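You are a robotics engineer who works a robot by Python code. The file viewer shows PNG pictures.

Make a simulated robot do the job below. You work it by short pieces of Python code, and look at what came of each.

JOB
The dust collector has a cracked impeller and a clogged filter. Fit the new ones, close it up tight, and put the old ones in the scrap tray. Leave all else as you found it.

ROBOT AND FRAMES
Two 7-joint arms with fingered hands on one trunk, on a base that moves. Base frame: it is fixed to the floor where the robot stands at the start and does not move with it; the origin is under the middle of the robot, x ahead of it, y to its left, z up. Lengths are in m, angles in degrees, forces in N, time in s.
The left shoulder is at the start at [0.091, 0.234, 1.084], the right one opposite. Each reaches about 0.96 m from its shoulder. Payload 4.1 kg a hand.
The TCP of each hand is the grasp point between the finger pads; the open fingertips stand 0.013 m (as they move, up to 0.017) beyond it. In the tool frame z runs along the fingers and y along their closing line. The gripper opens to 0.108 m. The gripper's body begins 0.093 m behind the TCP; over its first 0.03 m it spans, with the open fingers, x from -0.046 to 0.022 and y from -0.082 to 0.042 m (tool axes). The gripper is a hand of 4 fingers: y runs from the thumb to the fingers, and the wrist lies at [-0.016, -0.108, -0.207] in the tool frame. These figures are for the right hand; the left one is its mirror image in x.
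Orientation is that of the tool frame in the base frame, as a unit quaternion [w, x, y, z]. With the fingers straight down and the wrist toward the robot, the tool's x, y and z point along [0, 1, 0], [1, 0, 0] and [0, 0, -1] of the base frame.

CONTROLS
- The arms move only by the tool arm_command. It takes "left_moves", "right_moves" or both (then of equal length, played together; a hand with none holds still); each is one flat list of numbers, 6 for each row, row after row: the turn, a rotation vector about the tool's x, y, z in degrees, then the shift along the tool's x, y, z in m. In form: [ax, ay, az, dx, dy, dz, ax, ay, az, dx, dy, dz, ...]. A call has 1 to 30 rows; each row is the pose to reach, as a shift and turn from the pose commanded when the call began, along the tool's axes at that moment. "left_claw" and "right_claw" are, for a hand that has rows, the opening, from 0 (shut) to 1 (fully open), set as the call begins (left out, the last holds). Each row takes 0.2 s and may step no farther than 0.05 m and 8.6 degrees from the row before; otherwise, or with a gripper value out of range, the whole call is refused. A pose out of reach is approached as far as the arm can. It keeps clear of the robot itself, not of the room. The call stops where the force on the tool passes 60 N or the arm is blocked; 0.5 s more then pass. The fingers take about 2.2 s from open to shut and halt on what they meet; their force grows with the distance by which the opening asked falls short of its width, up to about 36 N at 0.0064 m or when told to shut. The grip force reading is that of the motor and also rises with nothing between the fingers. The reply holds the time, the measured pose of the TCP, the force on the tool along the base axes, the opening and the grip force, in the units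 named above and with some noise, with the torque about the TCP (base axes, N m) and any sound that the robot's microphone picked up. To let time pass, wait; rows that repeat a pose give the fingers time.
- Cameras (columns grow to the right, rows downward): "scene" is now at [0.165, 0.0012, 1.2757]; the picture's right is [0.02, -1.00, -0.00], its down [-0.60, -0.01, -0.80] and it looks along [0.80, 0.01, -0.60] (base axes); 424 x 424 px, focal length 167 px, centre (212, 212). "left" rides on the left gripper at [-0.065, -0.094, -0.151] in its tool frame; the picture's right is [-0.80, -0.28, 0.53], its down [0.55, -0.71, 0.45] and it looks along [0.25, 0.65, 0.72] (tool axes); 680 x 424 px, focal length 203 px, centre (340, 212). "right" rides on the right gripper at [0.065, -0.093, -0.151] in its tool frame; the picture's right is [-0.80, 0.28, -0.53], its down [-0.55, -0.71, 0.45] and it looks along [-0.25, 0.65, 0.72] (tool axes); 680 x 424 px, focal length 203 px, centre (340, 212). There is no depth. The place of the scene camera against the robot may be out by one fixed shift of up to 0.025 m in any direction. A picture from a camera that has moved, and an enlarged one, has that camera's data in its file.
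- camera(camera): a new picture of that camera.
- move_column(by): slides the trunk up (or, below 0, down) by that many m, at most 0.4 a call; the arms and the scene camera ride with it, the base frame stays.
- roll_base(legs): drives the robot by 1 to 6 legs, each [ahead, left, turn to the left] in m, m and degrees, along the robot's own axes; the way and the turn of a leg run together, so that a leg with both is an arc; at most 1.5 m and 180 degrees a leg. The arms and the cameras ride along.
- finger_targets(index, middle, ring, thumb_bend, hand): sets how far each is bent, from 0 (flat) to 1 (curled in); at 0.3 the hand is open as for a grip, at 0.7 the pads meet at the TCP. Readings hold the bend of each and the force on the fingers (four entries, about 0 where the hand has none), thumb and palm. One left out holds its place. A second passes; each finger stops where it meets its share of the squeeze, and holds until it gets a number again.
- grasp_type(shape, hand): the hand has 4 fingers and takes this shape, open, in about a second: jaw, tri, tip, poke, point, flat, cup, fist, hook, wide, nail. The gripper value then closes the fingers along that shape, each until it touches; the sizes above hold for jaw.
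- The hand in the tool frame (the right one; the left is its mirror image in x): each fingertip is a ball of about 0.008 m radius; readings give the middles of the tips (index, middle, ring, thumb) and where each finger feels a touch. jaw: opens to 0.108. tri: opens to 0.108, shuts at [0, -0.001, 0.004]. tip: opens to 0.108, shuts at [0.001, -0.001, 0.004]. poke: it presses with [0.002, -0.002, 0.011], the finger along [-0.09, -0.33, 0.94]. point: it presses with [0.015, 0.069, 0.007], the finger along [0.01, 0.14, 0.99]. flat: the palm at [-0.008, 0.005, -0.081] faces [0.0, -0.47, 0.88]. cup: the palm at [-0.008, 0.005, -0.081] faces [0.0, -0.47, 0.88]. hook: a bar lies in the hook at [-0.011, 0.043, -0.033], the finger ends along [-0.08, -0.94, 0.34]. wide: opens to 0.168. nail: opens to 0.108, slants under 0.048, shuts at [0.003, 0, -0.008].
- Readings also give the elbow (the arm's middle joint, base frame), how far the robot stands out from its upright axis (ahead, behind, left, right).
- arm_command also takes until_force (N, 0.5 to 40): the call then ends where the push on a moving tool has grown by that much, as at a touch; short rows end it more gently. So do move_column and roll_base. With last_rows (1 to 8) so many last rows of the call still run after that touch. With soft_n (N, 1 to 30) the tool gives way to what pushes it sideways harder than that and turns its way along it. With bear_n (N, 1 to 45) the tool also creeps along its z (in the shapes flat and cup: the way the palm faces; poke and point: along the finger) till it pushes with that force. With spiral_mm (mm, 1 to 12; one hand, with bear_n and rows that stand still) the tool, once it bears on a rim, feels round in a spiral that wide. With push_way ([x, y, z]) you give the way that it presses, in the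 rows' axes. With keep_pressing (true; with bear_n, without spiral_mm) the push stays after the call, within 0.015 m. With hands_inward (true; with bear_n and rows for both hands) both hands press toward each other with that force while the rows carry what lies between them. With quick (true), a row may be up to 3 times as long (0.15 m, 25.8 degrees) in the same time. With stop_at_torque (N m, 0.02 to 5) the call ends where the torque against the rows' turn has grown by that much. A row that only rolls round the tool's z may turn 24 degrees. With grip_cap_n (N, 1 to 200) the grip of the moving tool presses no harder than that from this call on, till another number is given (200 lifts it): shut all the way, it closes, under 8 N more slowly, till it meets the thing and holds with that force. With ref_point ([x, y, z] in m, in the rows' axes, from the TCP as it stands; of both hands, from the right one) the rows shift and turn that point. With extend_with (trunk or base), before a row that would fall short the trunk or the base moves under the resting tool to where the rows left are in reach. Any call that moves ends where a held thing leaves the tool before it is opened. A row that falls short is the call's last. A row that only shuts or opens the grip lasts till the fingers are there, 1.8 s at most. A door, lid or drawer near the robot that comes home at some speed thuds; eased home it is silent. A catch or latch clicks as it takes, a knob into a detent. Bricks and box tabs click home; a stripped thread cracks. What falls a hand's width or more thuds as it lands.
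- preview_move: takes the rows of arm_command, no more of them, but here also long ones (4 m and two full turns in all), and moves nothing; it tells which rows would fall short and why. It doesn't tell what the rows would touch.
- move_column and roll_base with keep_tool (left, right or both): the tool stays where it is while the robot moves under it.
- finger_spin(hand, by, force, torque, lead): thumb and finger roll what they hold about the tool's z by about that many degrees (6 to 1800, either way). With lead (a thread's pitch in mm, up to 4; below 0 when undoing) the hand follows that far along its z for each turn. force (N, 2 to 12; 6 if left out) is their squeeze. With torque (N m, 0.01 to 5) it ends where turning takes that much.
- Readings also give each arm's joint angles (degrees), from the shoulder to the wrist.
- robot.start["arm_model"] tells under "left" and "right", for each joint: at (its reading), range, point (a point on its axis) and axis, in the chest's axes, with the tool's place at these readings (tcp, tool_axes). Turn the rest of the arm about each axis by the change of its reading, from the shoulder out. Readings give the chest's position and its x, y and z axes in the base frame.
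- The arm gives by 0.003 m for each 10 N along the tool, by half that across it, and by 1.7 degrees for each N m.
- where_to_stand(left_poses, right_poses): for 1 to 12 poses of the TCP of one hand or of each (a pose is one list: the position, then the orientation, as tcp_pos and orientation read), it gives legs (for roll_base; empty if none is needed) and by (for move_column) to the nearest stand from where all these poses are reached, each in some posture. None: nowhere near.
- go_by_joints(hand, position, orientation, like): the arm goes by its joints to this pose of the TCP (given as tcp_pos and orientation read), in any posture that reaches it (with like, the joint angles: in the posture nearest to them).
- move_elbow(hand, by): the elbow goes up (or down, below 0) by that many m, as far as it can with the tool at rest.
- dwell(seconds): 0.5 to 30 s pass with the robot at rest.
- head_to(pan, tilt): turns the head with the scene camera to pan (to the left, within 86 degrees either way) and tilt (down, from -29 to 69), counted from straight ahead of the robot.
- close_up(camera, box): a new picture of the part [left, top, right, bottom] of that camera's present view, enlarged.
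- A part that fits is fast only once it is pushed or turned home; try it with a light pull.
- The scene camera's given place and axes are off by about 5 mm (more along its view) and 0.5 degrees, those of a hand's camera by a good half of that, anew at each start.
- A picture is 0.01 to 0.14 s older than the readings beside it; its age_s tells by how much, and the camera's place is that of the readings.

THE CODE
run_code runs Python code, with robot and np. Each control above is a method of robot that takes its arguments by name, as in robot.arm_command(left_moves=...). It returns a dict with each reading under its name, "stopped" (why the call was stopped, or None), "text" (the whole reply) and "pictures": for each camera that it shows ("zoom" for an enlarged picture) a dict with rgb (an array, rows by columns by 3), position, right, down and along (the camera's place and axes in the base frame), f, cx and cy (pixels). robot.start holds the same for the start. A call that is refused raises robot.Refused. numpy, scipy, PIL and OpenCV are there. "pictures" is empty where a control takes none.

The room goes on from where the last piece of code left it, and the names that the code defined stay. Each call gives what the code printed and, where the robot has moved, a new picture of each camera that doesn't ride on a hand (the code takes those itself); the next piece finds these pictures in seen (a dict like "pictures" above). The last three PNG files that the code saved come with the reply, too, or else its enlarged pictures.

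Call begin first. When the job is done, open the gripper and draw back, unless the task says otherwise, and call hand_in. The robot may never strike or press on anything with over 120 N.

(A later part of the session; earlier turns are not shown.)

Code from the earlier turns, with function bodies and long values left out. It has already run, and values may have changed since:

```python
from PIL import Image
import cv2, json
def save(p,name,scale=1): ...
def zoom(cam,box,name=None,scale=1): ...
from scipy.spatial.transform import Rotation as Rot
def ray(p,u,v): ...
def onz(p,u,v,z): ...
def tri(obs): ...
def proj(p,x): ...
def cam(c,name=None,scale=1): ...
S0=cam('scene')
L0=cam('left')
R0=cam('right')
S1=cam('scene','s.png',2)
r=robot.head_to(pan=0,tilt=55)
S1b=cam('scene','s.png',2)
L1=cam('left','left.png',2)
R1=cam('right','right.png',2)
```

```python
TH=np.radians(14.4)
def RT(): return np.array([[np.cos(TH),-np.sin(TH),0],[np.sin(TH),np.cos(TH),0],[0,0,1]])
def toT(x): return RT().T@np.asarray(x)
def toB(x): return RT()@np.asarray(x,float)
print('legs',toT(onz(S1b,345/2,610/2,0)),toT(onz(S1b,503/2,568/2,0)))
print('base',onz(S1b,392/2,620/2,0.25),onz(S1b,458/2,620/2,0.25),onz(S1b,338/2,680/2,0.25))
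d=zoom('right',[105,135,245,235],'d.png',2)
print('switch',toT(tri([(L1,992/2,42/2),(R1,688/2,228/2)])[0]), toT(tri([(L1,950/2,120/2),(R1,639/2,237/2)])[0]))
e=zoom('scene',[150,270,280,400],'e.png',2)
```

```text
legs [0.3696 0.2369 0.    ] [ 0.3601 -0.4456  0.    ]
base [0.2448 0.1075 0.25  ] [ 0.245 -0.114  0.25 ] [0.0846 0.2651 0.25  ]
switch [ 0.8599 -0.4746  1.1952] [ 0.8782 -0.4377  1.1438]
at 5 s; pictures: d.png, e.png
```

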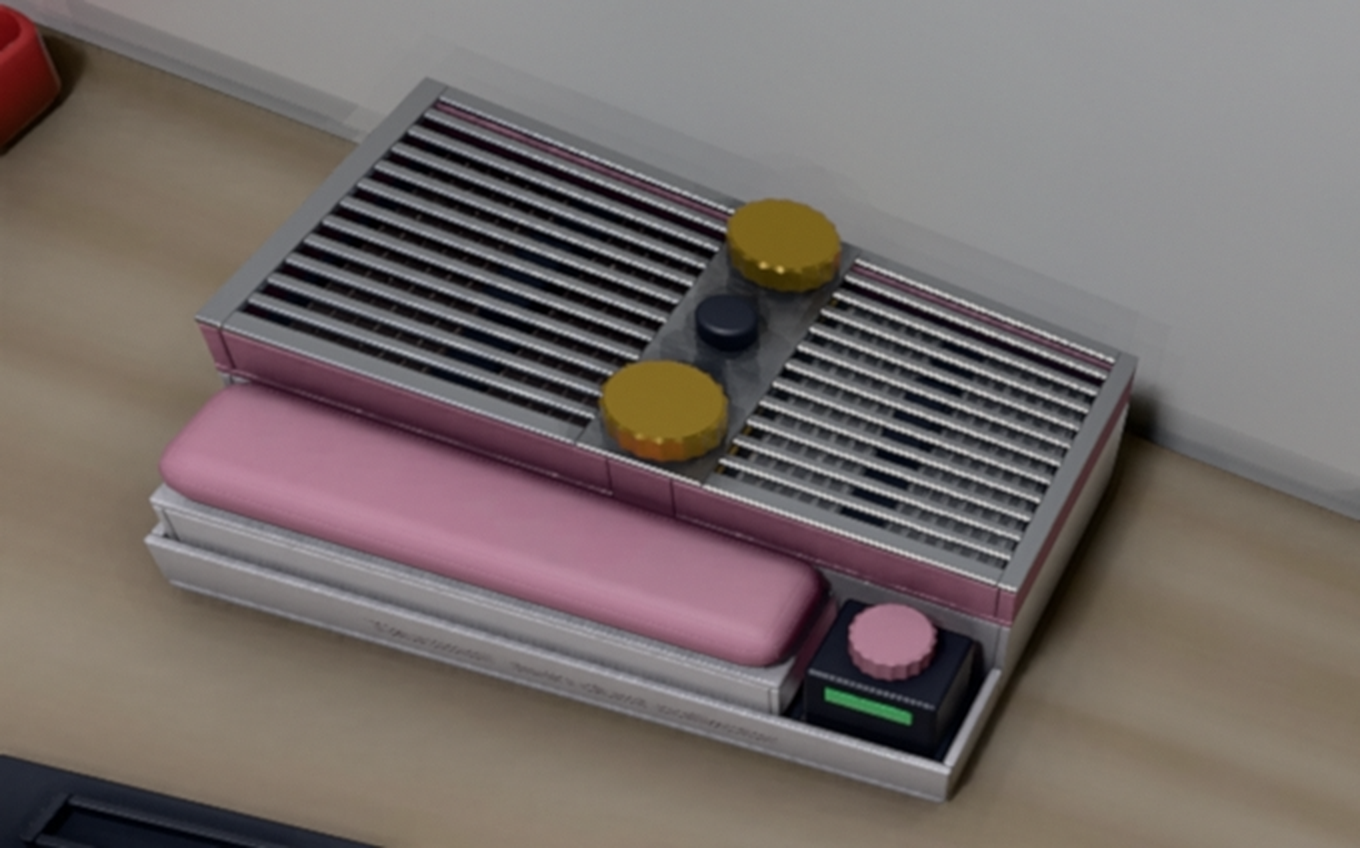

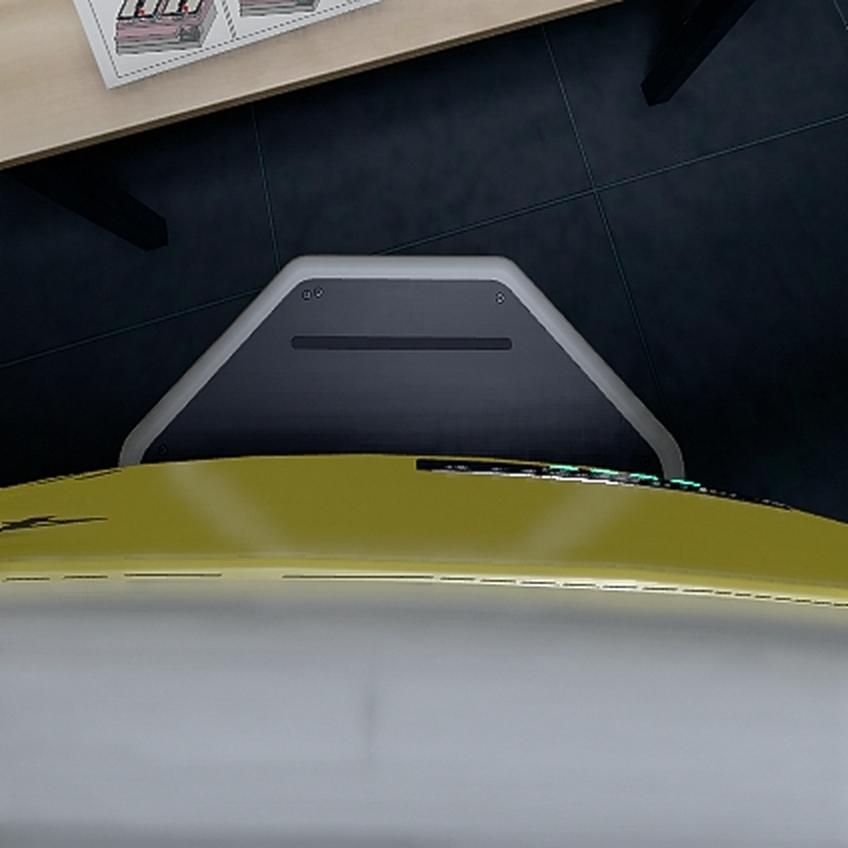

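```python
S={}
def upd(r):
    global S
    S={k:v for k,v in r.items() if k!='pictures'}
    return r
def q2R(q): return Rot.from_quat([q[1],q[2],q[3],q[0]]).as_matrix()
def R2q(R):
    q=Rot.from_matrix(R).as_quat(); return [q[3],q[0],q[1],q[2]]
def pose(h): return toT(S[h+'_tcp_pos']), RT().T@q2R(S[h+'_orientation'])
def Rd(psi=0,pitch=0,roll=0):
    R=np.array([[0,1,0],[1,0,0],[0,0,-1.]]).T
    return Rot.from_euler('z',psi,degrees=True).as_matrix()@R@Rot.from_euler('xy',[pitch,roll],degrees=True).as_matrix()
def yaw(R): return np.degrees(np.arctan2(R[1,1],R[0,1]))
def st(h):
    p,R=pose(h)
    print(f"{h} t={S['time']} p={p} yaw={yaw(R):.1f} z={R[:,2]} F={toT(S[h+'_wrist_force']).round(1)} Tq={toT(S[h+'_torque']).round(2)} w={S[h+'_grip_width']} gf={S[h+'_gripper_force']} ff={S[h+'_finger forces']} stop={S.get('stopped')}")
    for l in S['text'].split('\n'):
        k=l.split(':')[0]
        if not (k.startswith('left_') or k.startswith('right_') or k in ('time','trunk travel left (down, up)','robot x, y, heading','stands out','chest position','chest axes','head pan, tilt')): print('   >>',l)
def rows_to(h,p1,R1,step=0.03,astep=6,n=None,p0=None,R0=None):
    if p0 is None: p0,R0=pose(h)
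    if R1 is None: R1=R0
    d=R0.T@(np.asarray(p1,float)-p0); rv=Rot.from_matrix(R0.T@R1).as_rotvec(degrees=True)
    if n is None: n=max(1,int(np.ceil(max(np.linalg.norm(d)/step,np.linalg.norm(rv)/astep))))
    return [list(rv*(i+1)/n)+list(d*(i+1)/n) for i in range(n)]
def flat(rows): return [float(x) for r in rows for x in r]
def cmd(h,rows,claw=None,**kw):
    a={h+'_moves':flat(rows)}
    if claw is not None: a[h+'_claw']=float(claw)
    return upd(robot.arm_command(**a,**kw))
def goto(h,p1,R1=None,step=0.03,astep=6,claw=None,quiet=False,**kw):
    if R1 is None: R1=pose(h)[1]
    while True:
        rows=rows_to(h,p1,R1,step,astep)
        more=len(rows)>30
        r=cmd(h,rows[:30],claw,**kw)
        if not more or r['stopped']: break
    if not quiet or r['stopped']: st(h)
    return r
def rel(h,dT,step=0.02,claw=None,quiet=False,hold=0,**kw):
    p,R=pose(h); rows=rows_to(h,p+np.asarray(dT,float),R,step); rows+= [rows[-1]]*hold
    r=cmd(h,rows,claw,**kw)
    if not quiet or r['stopped']: st(h)
    return r
def prev(h,p1,R1=None):
    rows=rows_to(h,p1,R1,0.05,8)[:30]
    print(robot.preview_move(**{h+'_moves':flat(rows)})['text'])
AM=robot.start['arm_model']
def fk(h,q):
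    m=AM[h]; P=np.array(m['point']);A=np.array(m['axis']);dq=np.radians(np.asarray(q)-np.array(m['at']))
    R=np.eye(3);t=np.zeros(3);pts=[]
    for i in range(7):
        pts.append(R@P[i]+t)
        Ri=Rot.from_rotvec(A[i]/np.linalg.norm(A[i])*dq[i]).as_matrix()
        t=t+R@(P[i]-Ri@P[i]);R=R@Ri
    pts.append(R@np.array(m['tcp'])+t)
    C=RT().T@np.array(S['chest axes']).T; c=toT(S['chest position'])
    return np.array(pts)@C.T+c, C@R@np.array(m['tool_axes']).T
def links(h):
    pts,R=fk(h,S[h+'_joint angles']); print(h,'q',S[h+'_joint angles'],'sh',pts[1],'elb',pts[3],'wr',pts[5],'tcp',pts[7])
tgt=toB([0.07,-0.12,0]); print(tgt)
r=upd(robot.roll_base(legs=[[0,0,14.5],[0.067,-0.12,0]])); print(r['text'])
links('left');links('right');st('left');st('right')
```

```text
[ 0.0976 -0.0988  0.    ]
time: 8.2
left_tcp_pos: [0.6334, 0.2181, 1.3336]
left_orientation: [-0.002, 0.614, 0.79, 0.0]
left_wrist_force: [1.1, 0.8, 0.0]
left_torque: [0.01, 0.0, 0.03]
left_grip_width: 0.1077
left_gripper_force: 0.0
left_shape: jaw
left_bend: [0.3, 0.3, 0.3, 0.3]
left_finger forces: [0.0, 0.1, 0.1, 0.0, 0.0, 0.1]
left_fingertips: [[-0.009, 0.0608, 0.0032], [0.0102, 0.0617, 0.0043], [0.0281, 0.0619, 0.0], [0.007, -0.0611, 0.0018]]
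left_joint angles: [74.9, 61.1, -45.7, 128.9, 67.5, -99.8, 76.8]
left_elbow: [0.341, 0.4694, 1.4117]
right_tcp_pos: [0.7577, -0.2542, 1.2648]
right_orientation: [-0.003, 0.614, 0.789, -0.001]
right_wrist_force: [0.7, 0.0, -0.2]
right_torque: [0.0, -0.04, -0.04]
right_grip_width: 0.1078
right_gripper_force: 0.1
right_shape: jaw
right_bend: [0.3, 0.3, 0.3, 0.3]
right_finger forces: [0.0, 0.0, 0.0, 0.0, 0.0, 0.0]
right_fingertips: [[0.0092, 0.0602, 0.0042], [-0.0099, 0.062, 0.0038], [-0.0283, 0.0624, 0.0001], [-0.0065, -0.0609, 0.002]]
right_joint angles: [54.0, 74.3, -27.6, 107.8, -110.8, 84.9, -140.0]
right_elbow: [0.5082, -0.5775, 1.3691]
trunk travel left (down, up): [-0.877, 0.063]
robot x, y, heading: [0.0932, -0.0979, 14.3]
stands out: [0.685, 0.289, 0.563, 0.649]
chest position: [0.1027, -0.0971, 1.3701]
chest axes: [[0.969, 0.2469, -0.0045], [-0.2469, 0.969, 0.0014], [0.0047, -0.0002, 1.0]]
head pan, tilt: [0.1, 55.0]
left q [74.9, 61.1, -45.7, 128.9, 67.5, -99.8, 76.8] sh [0.1625 0.1154 1.3859] elb [0.4501 0.3691 1.4074] wr [0.556  0.0716 1.5426] tcp [0.6646 0.0557 1.3359]
right q [54.0, 74.3, -27.6, 107.8, -110.8, 84.9, -140.0] sh [ 0.1582 -0.3557  1.3787] elb [ 0.3522 -0.6872  1.369 ] wr [ 0.5588 -0.4496  1.4749] tcp [ 0.6676 -0.4331  1.2682]
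left t=8.2 p=[0.6677 0.0537 1.3336] yaw=-0.1 z=[-0.0024  0.0032 -1.    ] F=[1.3 0.5 0. ] Tq=[ 0.01 -0.    0.03] w=0.1077 gf=0.0 ff=[0.0, 0.1, 0.1, 0.0, 0.0, 0.1] stop=None
right t=8.2 p=[ 0.6707 -0.4346  1.2648] yaw=-0.2 z=[-0.0053  0.0035 -1.    ] F=[ 0.7 -0.2 -0.2] Tq=[-0.01 -0.04 -0.04] w=0.1078 gf=0.1 ff=[0.0, 0.0, 0.0, 0.0, 0.0, 0.0] stop=None
at 8 s; pictures: scene
```

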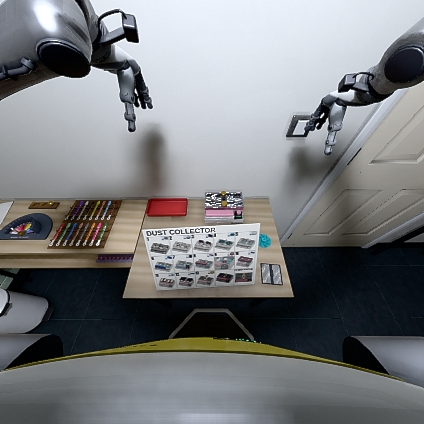

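```python
BTL=toT([0.4537,0.2466,1.0315]);BTR=toT([0.584,-0.1567,1.0262]);BBL=toT([0.3069,0.1956,0.77]);BBR=toT([0.4328,-0.1986,0.77])
BP=np.array([ (1-a)*((1-b)*BTL+b*BTR)+a*((1-b)*BBL+b*BBR) for a in np.linspace(0,1,20) for b in np.linspace(0,1,40)])
def segd(a,b,P):
    t=np.clip((P-a)@(b-a)/((b-a)@(b-a)),0,1); return np.linalg.norm(P-(a+t[:,None]*(b-a)),axis=1).min()
def clear(h):
    pts,R=fk(h,S[h+'_joint angles'])
    print(h,'q',S[h+'_joint angles'],'elb',pts[3].round(2),'wr',pts[5].round(2),'board d: upper %.2f fore %.2f hand %.2f'%(segd(pts[1],pts[3],BP),segd(pts[3],pts[5],BP),segd(pts[5],pts[7],BP)))
goto('left',[0.72,-0.03,1.08],Rd(0)); clear('left')
goto('right',[0.70,-0.34,1.08],Rd(0)); clear('right')
L2=cam('left','left.png',2);R2=cam('right','right.png',2)
```

```text
left t=11.3 p=[ 0.7182 -0.0281  1.0805] yaw=-0.1 z=[-0.0024  0.0032 -1.    ] F=[ 0.4 -0.5  0.5] Tq=[-0.02  0.    0.02] w=0.1077 gf=0.0 ff=[0.0, 0.0, 0.0, 0.0, 0.0, 0.1] stop=None
   >> left joints allow a turn about the tool's z of: [240.0, -90.0]
left q [58.6, 42.5, -66.9, 114.7, 33.2, -85.3, 81.4] elb [0.47 0.3  1.25] wr [ 0.61 -0.01  1.29] board d: upper 0.28 fore 0.24 hand 0.21
right t=13.9 p=[ 0.6999 -0.3392  1.0803] yaw=-0.2 z=[-0.0028  0.0004 -1.    ] F=[ 0.1  0.6 -0.1] Tq=[ 0.01 -0.01  0.01] w=0.1078 gf=0.1 ff=[0.0, 0.0, 0.0, 0.1, 0.0, 0.0] stop=None
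   >> right joints allow a turn about the tool's z of: [310.0, -30.0]
right q [47.7, 56.6, -40.8, 106.6, -134.1, 77.7, -129.1] elb [ 0.4  -0.63  1.26] wr [ 0.59 -0.36  1.29] board d: upper 0.42 fore 0.28 hand 0.18
at 14 s; pictures: scene, left.png, right.png
```

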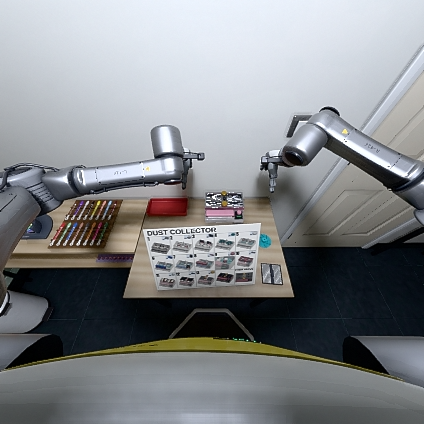

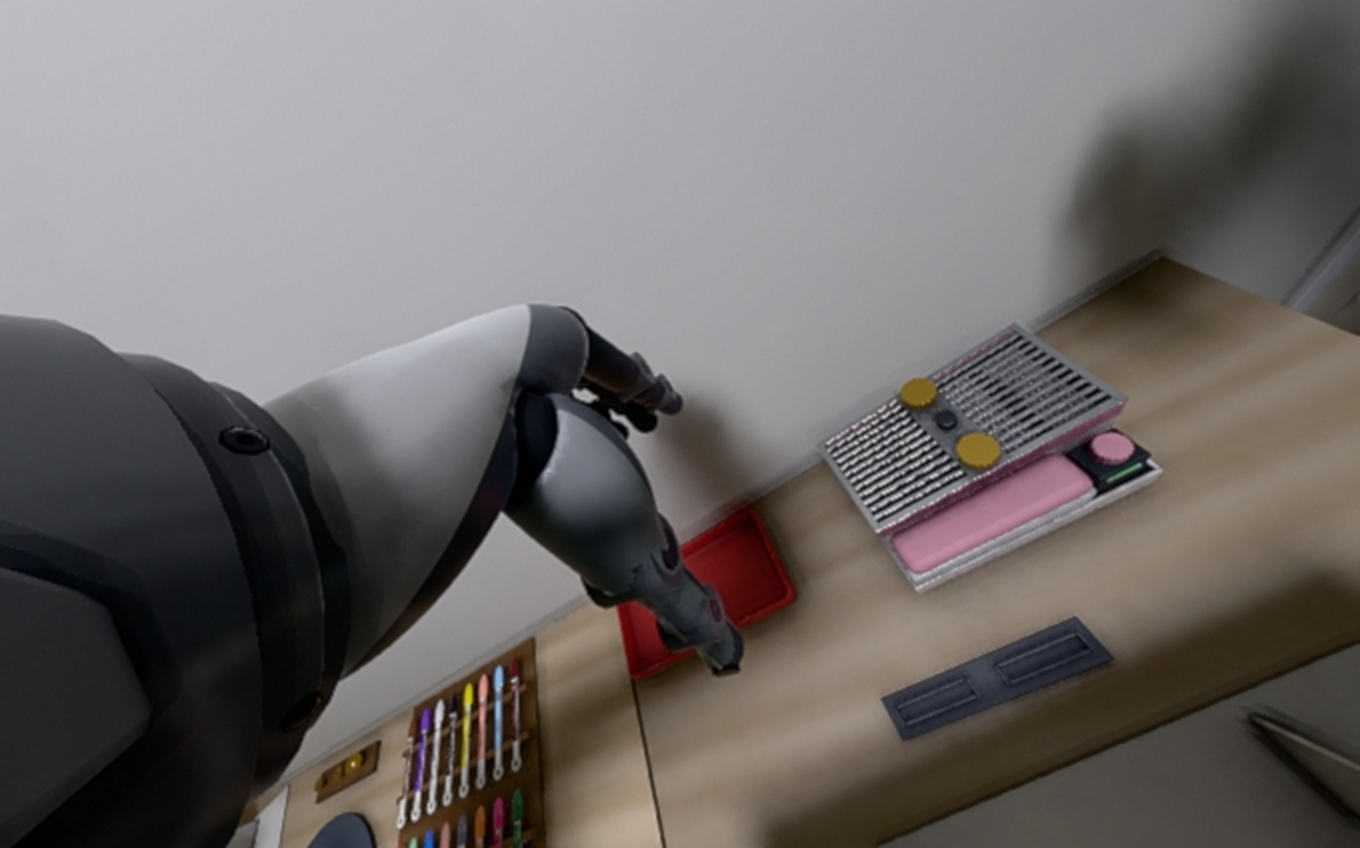

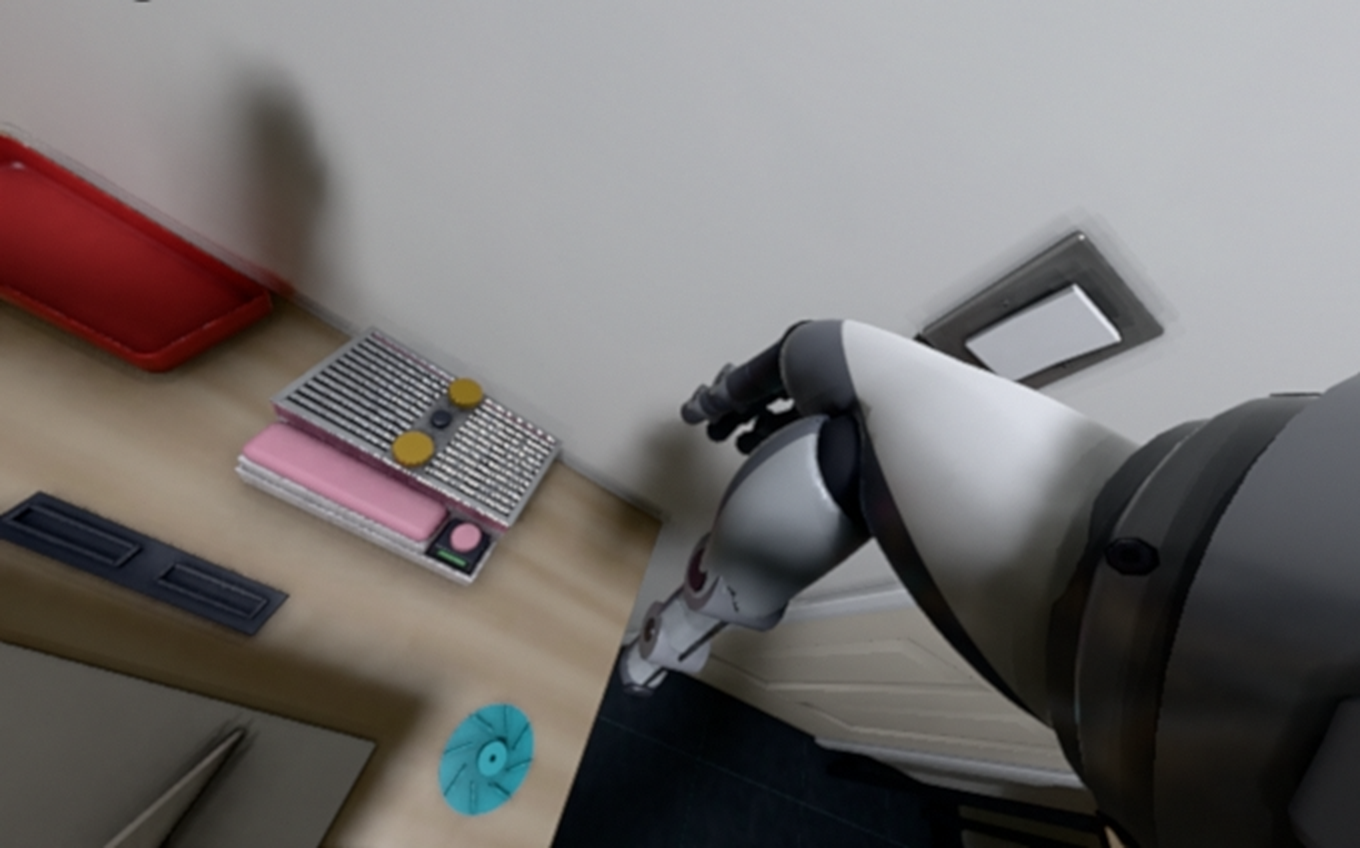

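```python
def pT(p):
    q=dict(p)
    for k in ('position','right','down','along'): q[k]=toT(p[k])
    q['rgb']=np.asarray(p['rgb']); return q
def look(c,x,half,name=None,scale=2):
    p=pT(cam(c)); uv=proj(p,x); dist=np.linalg.norm(np.asarray(x)-p['position'])
    z=(np.asarray(x)-p['position'])@p['along']
    H,W=p['rgb'].shape[:2]
    hh=max(half*p['f']/z,H/12); hw=hh*W/H
    hh=min(hh,H/2);hw=min(hw,W/2)
    cx=np.clip(uv[0],hw,W-hw);cy=np.clip(uv[1],hh,H-hh)
    q=pT(zoom(c,[cx-hw,cy-hh,cx+hw,cy+hh]))
    if name: save(q,name,scale)
    return q
def projN(p,X):
    d=X-p['position']; z=d@p['along']
    return p['cx']+p['f']*(d@p['right'])/z, p['cy']+p['f']*(d@p['down'])/z
PIXOFF=0.5
def ortho(p,z,c,hu,hv=None,res=None,grid=0.01,marks=()):
    if hv is None: hv=hu
    if res is None: res=2*max(hu,hv)/800
    us=np.arange(c[0]+hu,c[0]-hu,-res);vs=np.arange(c[1]+hv,c[1]-hv,-res)
    X=np.stack(np.broadcast_arrays(us[:,None],vs[None,:],z),-1)
    a,b=projN(p,X)
    im=cv2.remap(np.ascontiguousarray(p['rgb']),(a-PIXOFF).astype(np.float32),(b-PIXOFF).astype(np.float32),cv2.INTER_CUBIC)
    if grid:
        ov=im.copy()
        gu=np.arange(np.ceil(us[-1]/grid),np.floor(us[0]/grid)+1)*grid; gv=np.arange(np.ceil(vs[-1]/grid),np.floor(vs[0]/grid)+1)*grid
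        for g in gu: y=int(round((us[0]-g)/res)); cv2.line(ov,(0,y),(len(vs),y),(0,255,0),1)
        for g in gv: x=int(round((vs[0]-g)/res)); cv2.line(ov,(x,0),(x,len(us)),(0,255,0),1)
        im=cv2.addWeighted(ov,0.25,im,0.75,0)
        k=max(1,int(np.ceil(50*res/grid)))
        for g in gu[::k]: y=int(round((us[0]-g)/res)); cv2.putText(im,'%.3f'%g,(2,y-2),0,0.42,(255,255,0),1)
        for g in gv[::k]: x=int(round((vs[0]-g)/res)); cv2.putText(im,'%.3f'%g,(x+1,12),0,0.42,(255,255,0),1)
    for m in marks:
        xy=(int(round((vs[0]-m[1])/res)),int(round((us[0]-m[0])/res)))
        if len(m)>2: cv2.circle(im,xy,int(round(m[2]/res)),(255,0,0),1)
        cv2.drawMarker(im,xy,(255,0,0),cv2.MARKER_CROSS,12,1)
    return im
def show(name,*ims):
    H=max(i.shape[0] for i in ims)
    Image.fromarray(np.hstack([np.pad(i,((0,H-i.shape[0]),(0,4),(0,0))) for i in ims])).save(name)
A=look('left',[0.78,-0.186,0.84],0.10,'a.png');B=look('right',[0.78,-0.186,0.84],0.10,'b.png')
show('o.png',ortho(A,0.845,[0.78,-0.186],0.09,0.12),ortho(B,0.845,[0.78,-0.186],0.09,0.12))
```

```text
at 14 s; pictures: a.png, b.png, o.png
```

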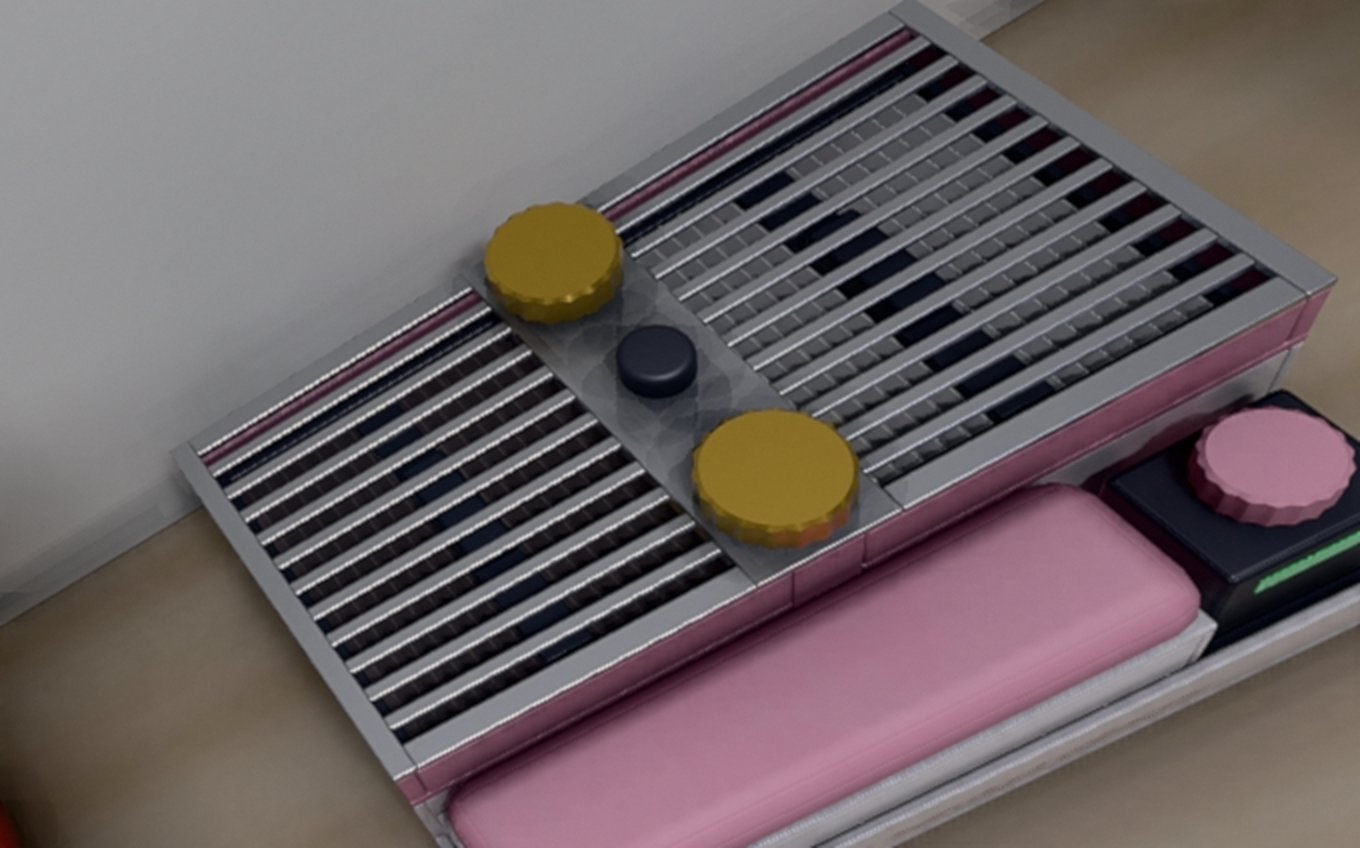

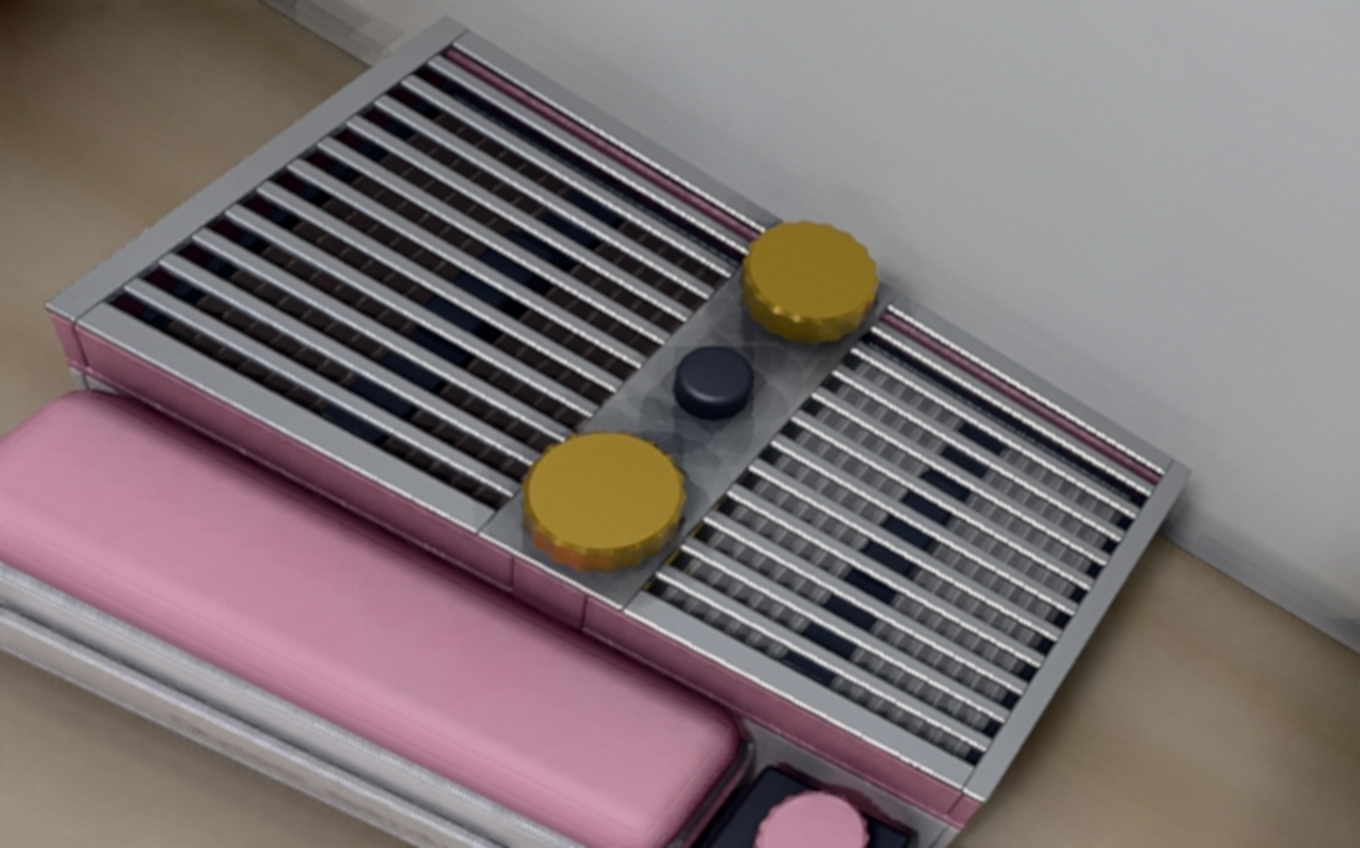

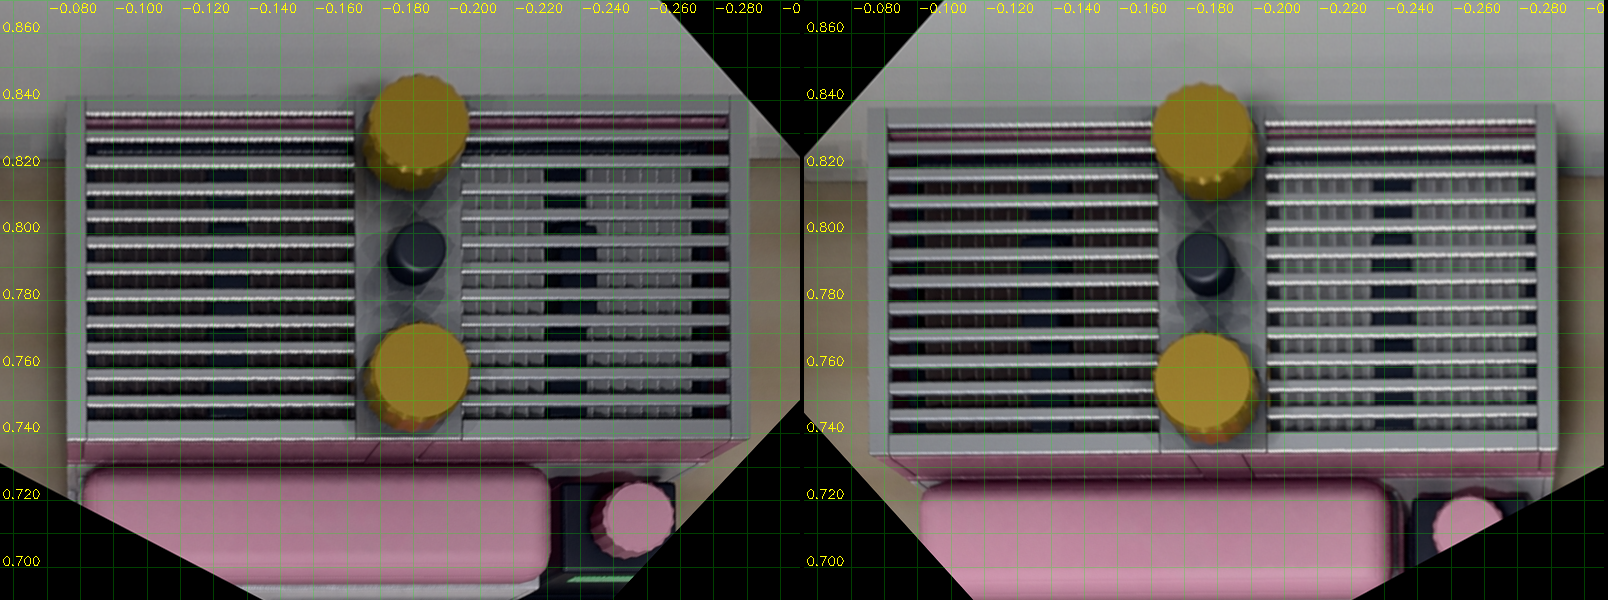

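```python
import time
goto('left',[0.66,0.15,1.15],Rd(0))
goto('right',[0.55,-0.45,1.22],Rd(0)); clear('right')
def gbj(h,p,R,like=None):
    kw={} if like is None else {'like':[float(x) for x in like]}
    r=upd(robot.go_by_joints(hand=h,position=[float(x) for x in toB(p)],orientation=[float(x) for x in R2q(RT()@R)],**kw)); st(h); clear(h); return r
q=np.array(S['right_joint angles']); like=q.copy(); like[4]+=180; like[5]*=-1; like[6]+=180
for a in np.linspace(0,1,7):
    pts,R=fk('right',q+(like-q)*a); print(pts[5],pts[7])
```

```text
left t=15.8 p=[0.659  0.15   1.1495] yaw=-0.0 z=[ 0.0028 -0.0004 -1.    ] F=[ 0.2 -0.8  1.1] Tq=[ 0.01 -0.03 -0.01] w=0.1077 gf=0.0 ff=[0.1, 0.1, 0.0, 0.0, 0.0, 0.1] stop=None
   >> left joints allow a turn about the tool's z of: [240.0, -90.0]
right t=18.6 p=[ 0.5501 -0.4508  1.2174] yaw=-0.0 z=[ 0.0032  0.0025 -1.    ] F=[-0.4 -0.2  0.5] Tq=[-0.   -0.01 -0.01] w=0.1078 gf=0.1 ff=[0.0, 0.1, 0.0, 0.0, 0.0, 0.0] stop=None
   >> right joints allow a turn about the tool's z of: [320.0, -20.0]
right q [34.4, 93.2, -21.3, 128.5, -106.7, 70.6, -129.0] elb [ 0.23 -0.73  1.42] wr [ 0.44 -0.47  1.43] board d: upper 0.52 fore 0.44 hand 0.25
[ 0.4362 -0.4661  1.4257] [ 0.5458 -0.4499  1.2193]
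[ 0.4284 -0.4631  1.4583] [ 0.5163 -0.3008  1.3143]
[ 0.4334 -0.472   1.4905] [ 0.542  -0.2654  1.472 ]
[ 0.45   -0.4903  1.5135] [ 0.6252 -0.3435  1.5645]
[ 0.4736 -0.513   1.5212] [ 0.7007 -0.4559  1.5262]
[ 0.4981 -0.5342  1.5115] [ 0.7045 -0.525   1.4013]
[ 0.5167 -0.5481  1.4871] [ 0.6263 -0.532   1.2808]
at 19 s; pictures: scene
```

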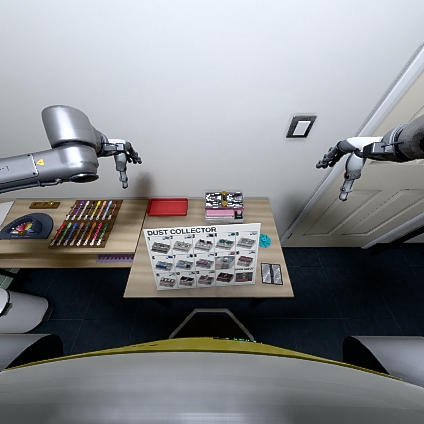

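```python
clear('left')
try:
    gbj('right',[0.58,-0.42,1.20],Rd(0),like=[45,70,-45,125,65,-90,60])
except robot.Refused as e: print(e)
```

```text
left q [50.1, 72.6, -55.5, 132.6, 44.5, -76.1, 74.3] elb [0.35 0.45 1.33] wr [0.55 0.17 1.36] board d: upper 0.44 fore 0.33 hand 0.20
right t=23.6 p=[ 0.5794 -0.4209  1.2   ] yaw=0.1 z=[ 0.0032  0.0025 -1.    ] F=[0.2 0.  0.3] Tq=[-0.01 -0.01 -0.02] w=0.1078 gf=0.0 ff=[0.0, 0.1, 0.1, 0.0, 0.1, 0.0] stop=None
right q [-38.4, 135.0, 20.9, 139.9, 42.3, -37.8, 102.0] elb [ 0.26 -0.63  1.6 ] wr [ 0.47 -0.44  1.41] board d: upper 0.54 fore 0.41 hand 0.22
at 24 s; pictures: scene
```

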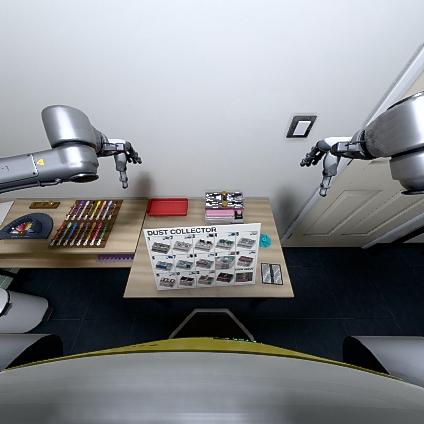

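```python
goto('right',[0.72,-0.26,1.04],Rd(0)); clear('right')
FEAT={'nutF':[0.755,-0.179,0.855],'nutB':[0.829,-0.179,0.855],'knob':[0.716,-0.258,0.825],'grip':[0.791,-0.179,0.855]}
views=[]
def calview(h):
    upd(robot.dwell(seconds=0.6))
    v={'h':h,'pose':pose(h)}
    v['pic']=look(h,[0.775,-0.19,0.845],0.085)
    views.append(v); return v['pic']
p=calview('right'); save(p,'a.png',2)
save(cam('right'),'b.png',2)
```

```text
right t=24.9 p=[ 0.6356 -0.3583  1.137 ] yaw=0.1 z=[-0.0016 -0.0012 -1.    ] F=[ 0.1 -0.1 -0.7] Tq=[-0.   -0.01 -0.01] w=0.1078 gf=0.0 ff=[0.0, 0.0, 0.0, 0.0, 0.0, 0.1] stop=None
   >> right hand out of reach, approached as far as the arm can: row 4 (row 4: joint 1, 2 at its end (1 is at the shoulder); short by 0.013 m and 0.0 degrees)
   >> right joints allow a turn about the tool's z of: [0.0, -40.0]
right q [-65.9, 146.4, 43.9, 129.0, 36.8, -43.3, 110.5] elb [ 0.36 -0.6   1.55] wr [ 0.52 -0.37  1.34] board d: upper 0.54 fore 0.33 hand 0.17
at 25 s; pictures: scene, a.png, b.png
```

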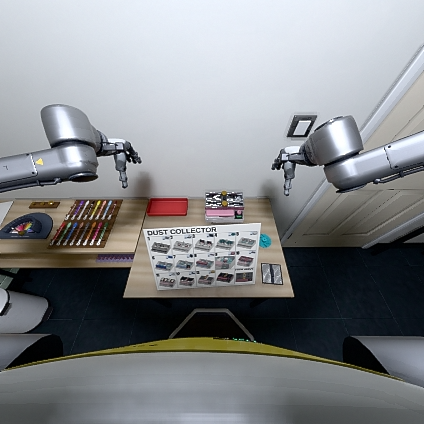

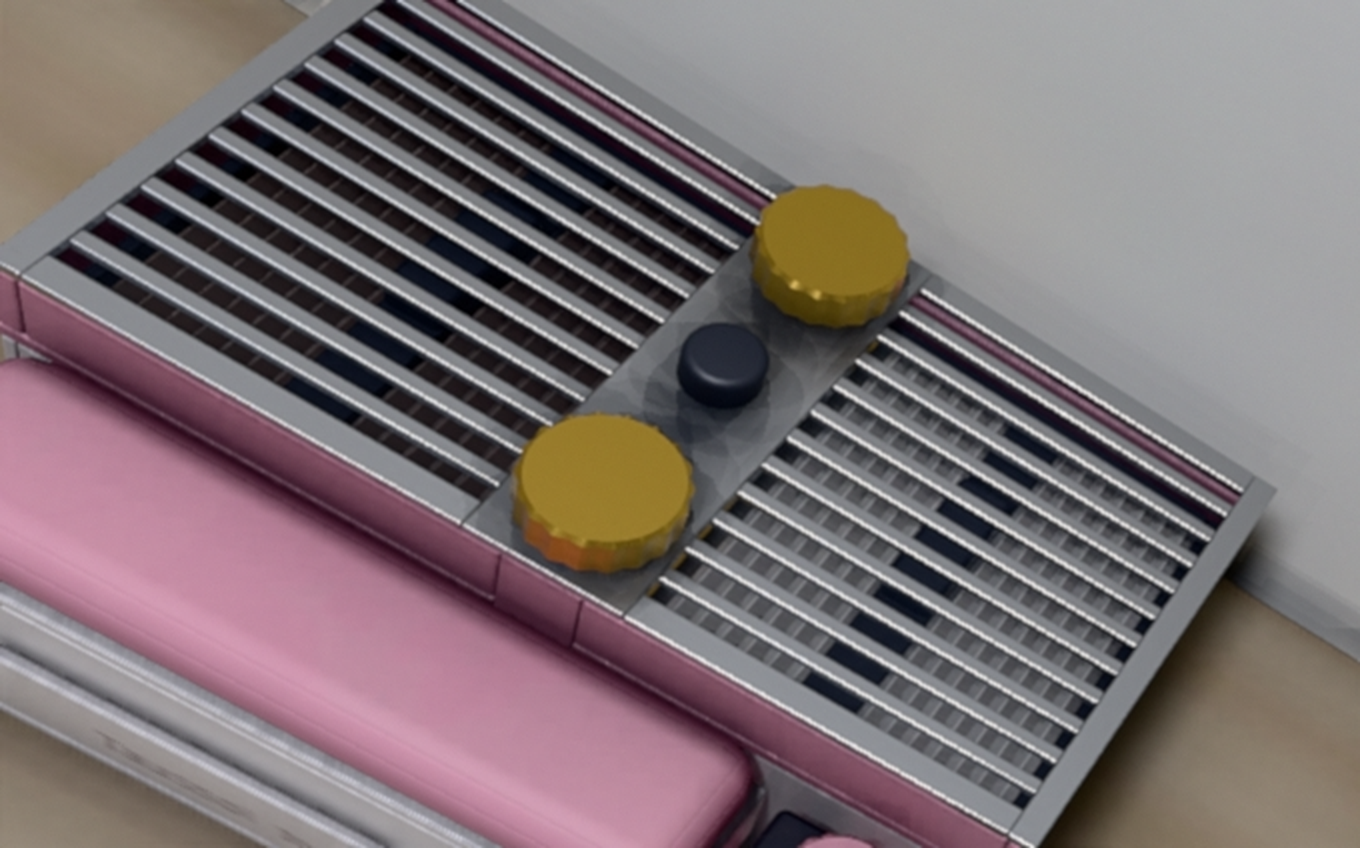

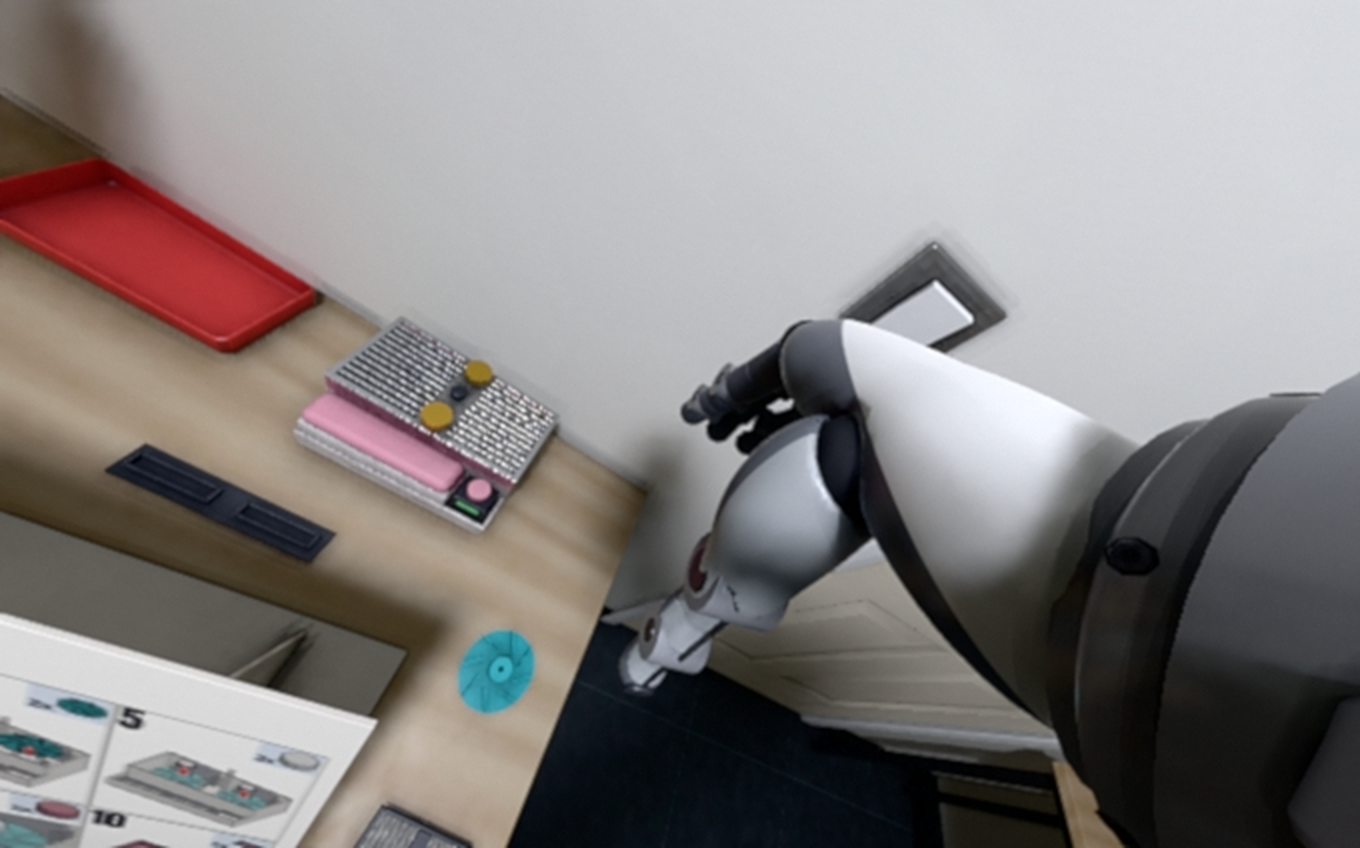

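```python
from scipy.optimize import least_squares
def ik(h,p,R,seed,w=0.0003):
    lo=np.array(AM[h]['range'])[:,0]+3;hi=np.array(AM[h]['range'])[:,1]-3
    seed=np.clip(np.array(seed,float),lo+.1,hi-.1)
    def f(q):
        pts,Rq=fk(h,q)
        return np.r_[(pts[7]-p)*10,Rot.from_matrix(Rq.T@R).as_rotvec()*2,(q-seed)*w]
    s=least_squares(f,seed,bounds=(lo,hi)); pts,Rq=fk(h,s.x)
    return s.x,np.linalg.norm(pts[7]-p),pts
q,e,pts=ik('right',np.array([0.68,-0.36,1.14]),Rd(0),[58,50,-60,118,36,-85,78]); print(q,e,pts[3])
q0=np.array(S['right_joint angles'])
for a in np.linspace(0,1,7):
    pts,R=fk('right',q0+(q-q0)*a); print(pts[3],pts[5],pts[7])
```

```text
[ 51.4729  65.5658 -55.3479 127.8601  43.3354 -79.3132  72.9351] 4.495996418075143e-06 [ 0.3801 -0.6568  1.3074]
[ 0.3632 -0.5977  1.5463] [ 0.5234 -0.3735  1.3444] [ 0.6325 -0.357   1.1379]
[ 0.2707 -0.647   1.5746] [ 0.5126 -0.4726  1.4079] [ 0.6533 -0.5146  1.2254]
[ 0.1945 -0.6925  1.5426] [ 0.4847 -0.5511  1.4305] [ 0.6286 -0.6239  1.2606]
[ 0.1644 -0.7258  1.4681] [ 0.4727 -0.5904  1.4089] [ 0.6098 -0.6614  1.2328]
[ 0.1939 -0.736   1.383 ] [ 0.495  -0.5745  1.3686] [ 0.6249 -0.6172  1.1785]
[ 0.2747 -0.7143  1.3214] [ 0.5394 -0.4987  1.3428] [ 0.6596 -0.5046  1.1419]
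[ 0.3801 -0.6568  1.3074] [ 0.5718 -0.3762  1.347 ] [ 0.68 -0.36  1.14]
at 25 s; pictures: none, as the robot has not moved
```

```python
try:
    gbj('right',[0.68,-0.36,1.14],Rd(0),like=q)
except robot.Refused as e: print(e)
```

```text
right t=29.6 p=[ 0.6797 -0.3587  1.1395] yaw=-0.0 z=[-0.004   0.0019 -1.    ] F=[-0.4  0.1 -0.4] Tq=[ 0.01 -0.01  0.  ] w=0.1078 gf=0.0 ff=[0.0, 0.0, 0.0, 0.1, 0.1, 0.1] stop=None
right q [50.0, 64.9, -53.6, 128.5, 43.0, -80.5, 72.5] elb [ 0.38 -0.66  1.3 ] wr [ 0.57 -0.38  1.35] board d: upper 0.45 fore 0.33 hand 0.20
at 30 s; pictures: scene
```

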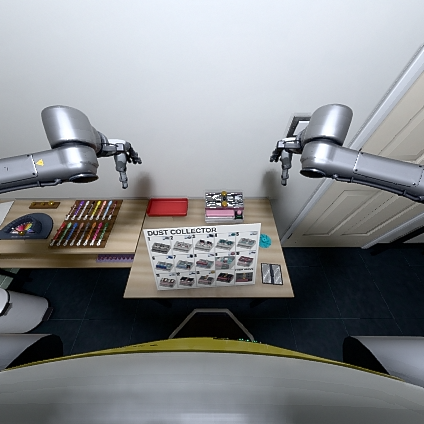

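```python
views=[]
ims=[]
for p,R in [([0.72,-0.32,1.02],Rd(0)),([0.73,-0.29,0.94],Rd(0)),([0.75,-0.29,0.95],Rd(40)),([0.73,-0.31,0.96],Rd(70)),([0.70,-0.30,0.97],Rd(20,15)),([0.70,-0.22,0.96],Rd(-35)),([0.72,-0.26,1.00],Rd(-15,-12,10))]:
    r=goto('right',p,R); clear('right')
    if r['stopped']: break
    ims.append(calview('right')['rgb'])
while len(ims)%3: ims.append(ims[0]*0)
Image.fromarray(np.vstack([np.hstack(ims[i:i+3]) for i in range(0,len(ims),3)])).save('a.png')
```

```text
right t=31.0 p=[ 0.7194 -0.3208  1.0204] yaw=-0.0 z=[ 0.0025 -0.0032 -1.    ] F=[0. 0. 0.] Tq=[ 0.05 -0.01  0.  ] w=0.1078 gf=0.1 ff=[0.0, 0.0, 0.0, 0.1, 0.1, 0.0] stop=None
   >> right joints allow a turn about the tool's z of: [100.0, -230.0]
right q [45.7, 52.0, -61.6, 113.6, 28.6, -73.7, 72.5] elb [ 0.4  -0.61  1.23] wr [ 0.61 -0.33  1.23] board d: upper 0.39 fore 0.22 hand 0.17
right t=33.1 p=[ 0.7315 -0.2908  0.9408] yaw=0.1 z=[ 0.0004  0.0028 -1.    ] F=[0.1 0.2 0.3] Tq=[0.01 0.03 0.  ] w=0.1078 gf=0.1 ff=[0.0, 0.0, 0.0, 0.0, 0.2, 0.1] stop=None
   >> right joints allow a turn about the tool's z of: [120.0, -60.0]
right q [42.9, 43.8, -65.7, 102.4, 21.3, -67.5, 73.8] elb [ 0.4  -0.57  1.18] wr [ 0.62 -0.31  1.15] board d: upper 0.33 fore 0.15 hand 0.14
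right t=36.2 p=[ 0.75   -0.2886  0.9495] yaw=40.3 z=[-0.0004 -0.0045 -1.    ] F=[-1.4  0.9  0.6] Tq=[-0.03  0.03  0.02] w=0.1078 gf=0.0 ff=[0.0, 0.1, 0.0, 0.0, 0.0, 0.1] stop=None
   >> right joints allow a turn about the tool's z of: [160.0, -20.0]
right q [54.1, 51.3, -76.0, 97.0, 50.7, -37.4, 29.1] elb [ 0.43 -0.59  1.26] wr [ 0.67 -0.37  1.16] board d: upper 0.38 fore 0.21 hand 0.19
right t=38.5 p=[ 0.7305 -0.3108  0.9583] yaw=69.6 z=[-0.0019  0.0006 -1.    ] F=[-0.1  0.1 -0.6] Tq=[ 0.06  0.02 -0.02] w=0.1078 gf=0.1 ff=[0.0, 0.0, 0.1, 0.0, 0.1, 0.1] stop=None
   >> right joints allow a turn about the tool's z of: [10.0, -150.0]
right q [62.5, 54.9, -80.4, 92.6, 97.5, -35.3, -30.1] elb [ 0.45 -0.59  1.31] wr [ 0.7  -0.42  1.17] board d: upper 0.41 fore 0.26 hand 0.20
right t=41.3 p=[ 0.6991 -0.2981  0.9713] yaw=20.1 z=[-0.2384 -0.0891 -0.9671] F=[-0.3  0.8 -0.5] Tq=[-0.01  0.    0.03] w=0.1078 gf=0.0 ff=[0.0, 0.1, 0.1, 0.1, 0.1, 0.1] stop=None
   >> right joints allow a turn about the tool's z of: [140.0, -130.0]
right q [62.5, 53.6, -83.3, 106.3, 52.6, -56.9, 56.8] elb [ 0.45 -0.59  1.3 ] wr [ 0.65 -0.33  1.2 ] board d: upper 0.40 fore 0.22 hand 0.16
right t=44.8 p=[ 0.7003 -0.2213  0.9606] yaw=-34.8 z=[-0.0063 -0.0002 -1.    ] F=[-0.6  0.7  0.3] Tq=[ 0.02  0.   -0.01] w=0.1078 gf=0.0 ff=[0.0, 0.0, 0.1, 0.0, 0.0, 0.1] stop=None
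   >> right joints allow a turn about the tool's z of: [60.0, -100.0]
right q [56.2, 33.3, -79.5, 103.5, 27.9, -97.5, 117.6] elb [ 0.47 -0.49  1.21] wr [ 0.6  -0.17  1.17] board d: upper 0.27 fore 0.16 hand 0.13
right t=47.0 p=[ 0.72   -0.2614  1.001 ] yaw=-17.3 z=[ 0.2465  0.1039 -0.9636] F=[-0.8 -0.3  0.3] Tq=[-0.02  0.01 -0.03] w=0.1078 gf=0.1 ff=[0.0, 0.0, 0.0, 0.1, 0.0, 0.0] stop=None
   >> right joints allow a turn about the tool's z of: [80.0, -360.0]
right q [53.4, 48.0, -83.0, 113.2, 7.8, -77.1, 113.3] elb [ 0.43 -0.57  1.24] wr [ 0.56 -0.26  1.18] board d: upper 0.36 fore 0.16 hand 0.13
at 48 s; pictures: scene
```

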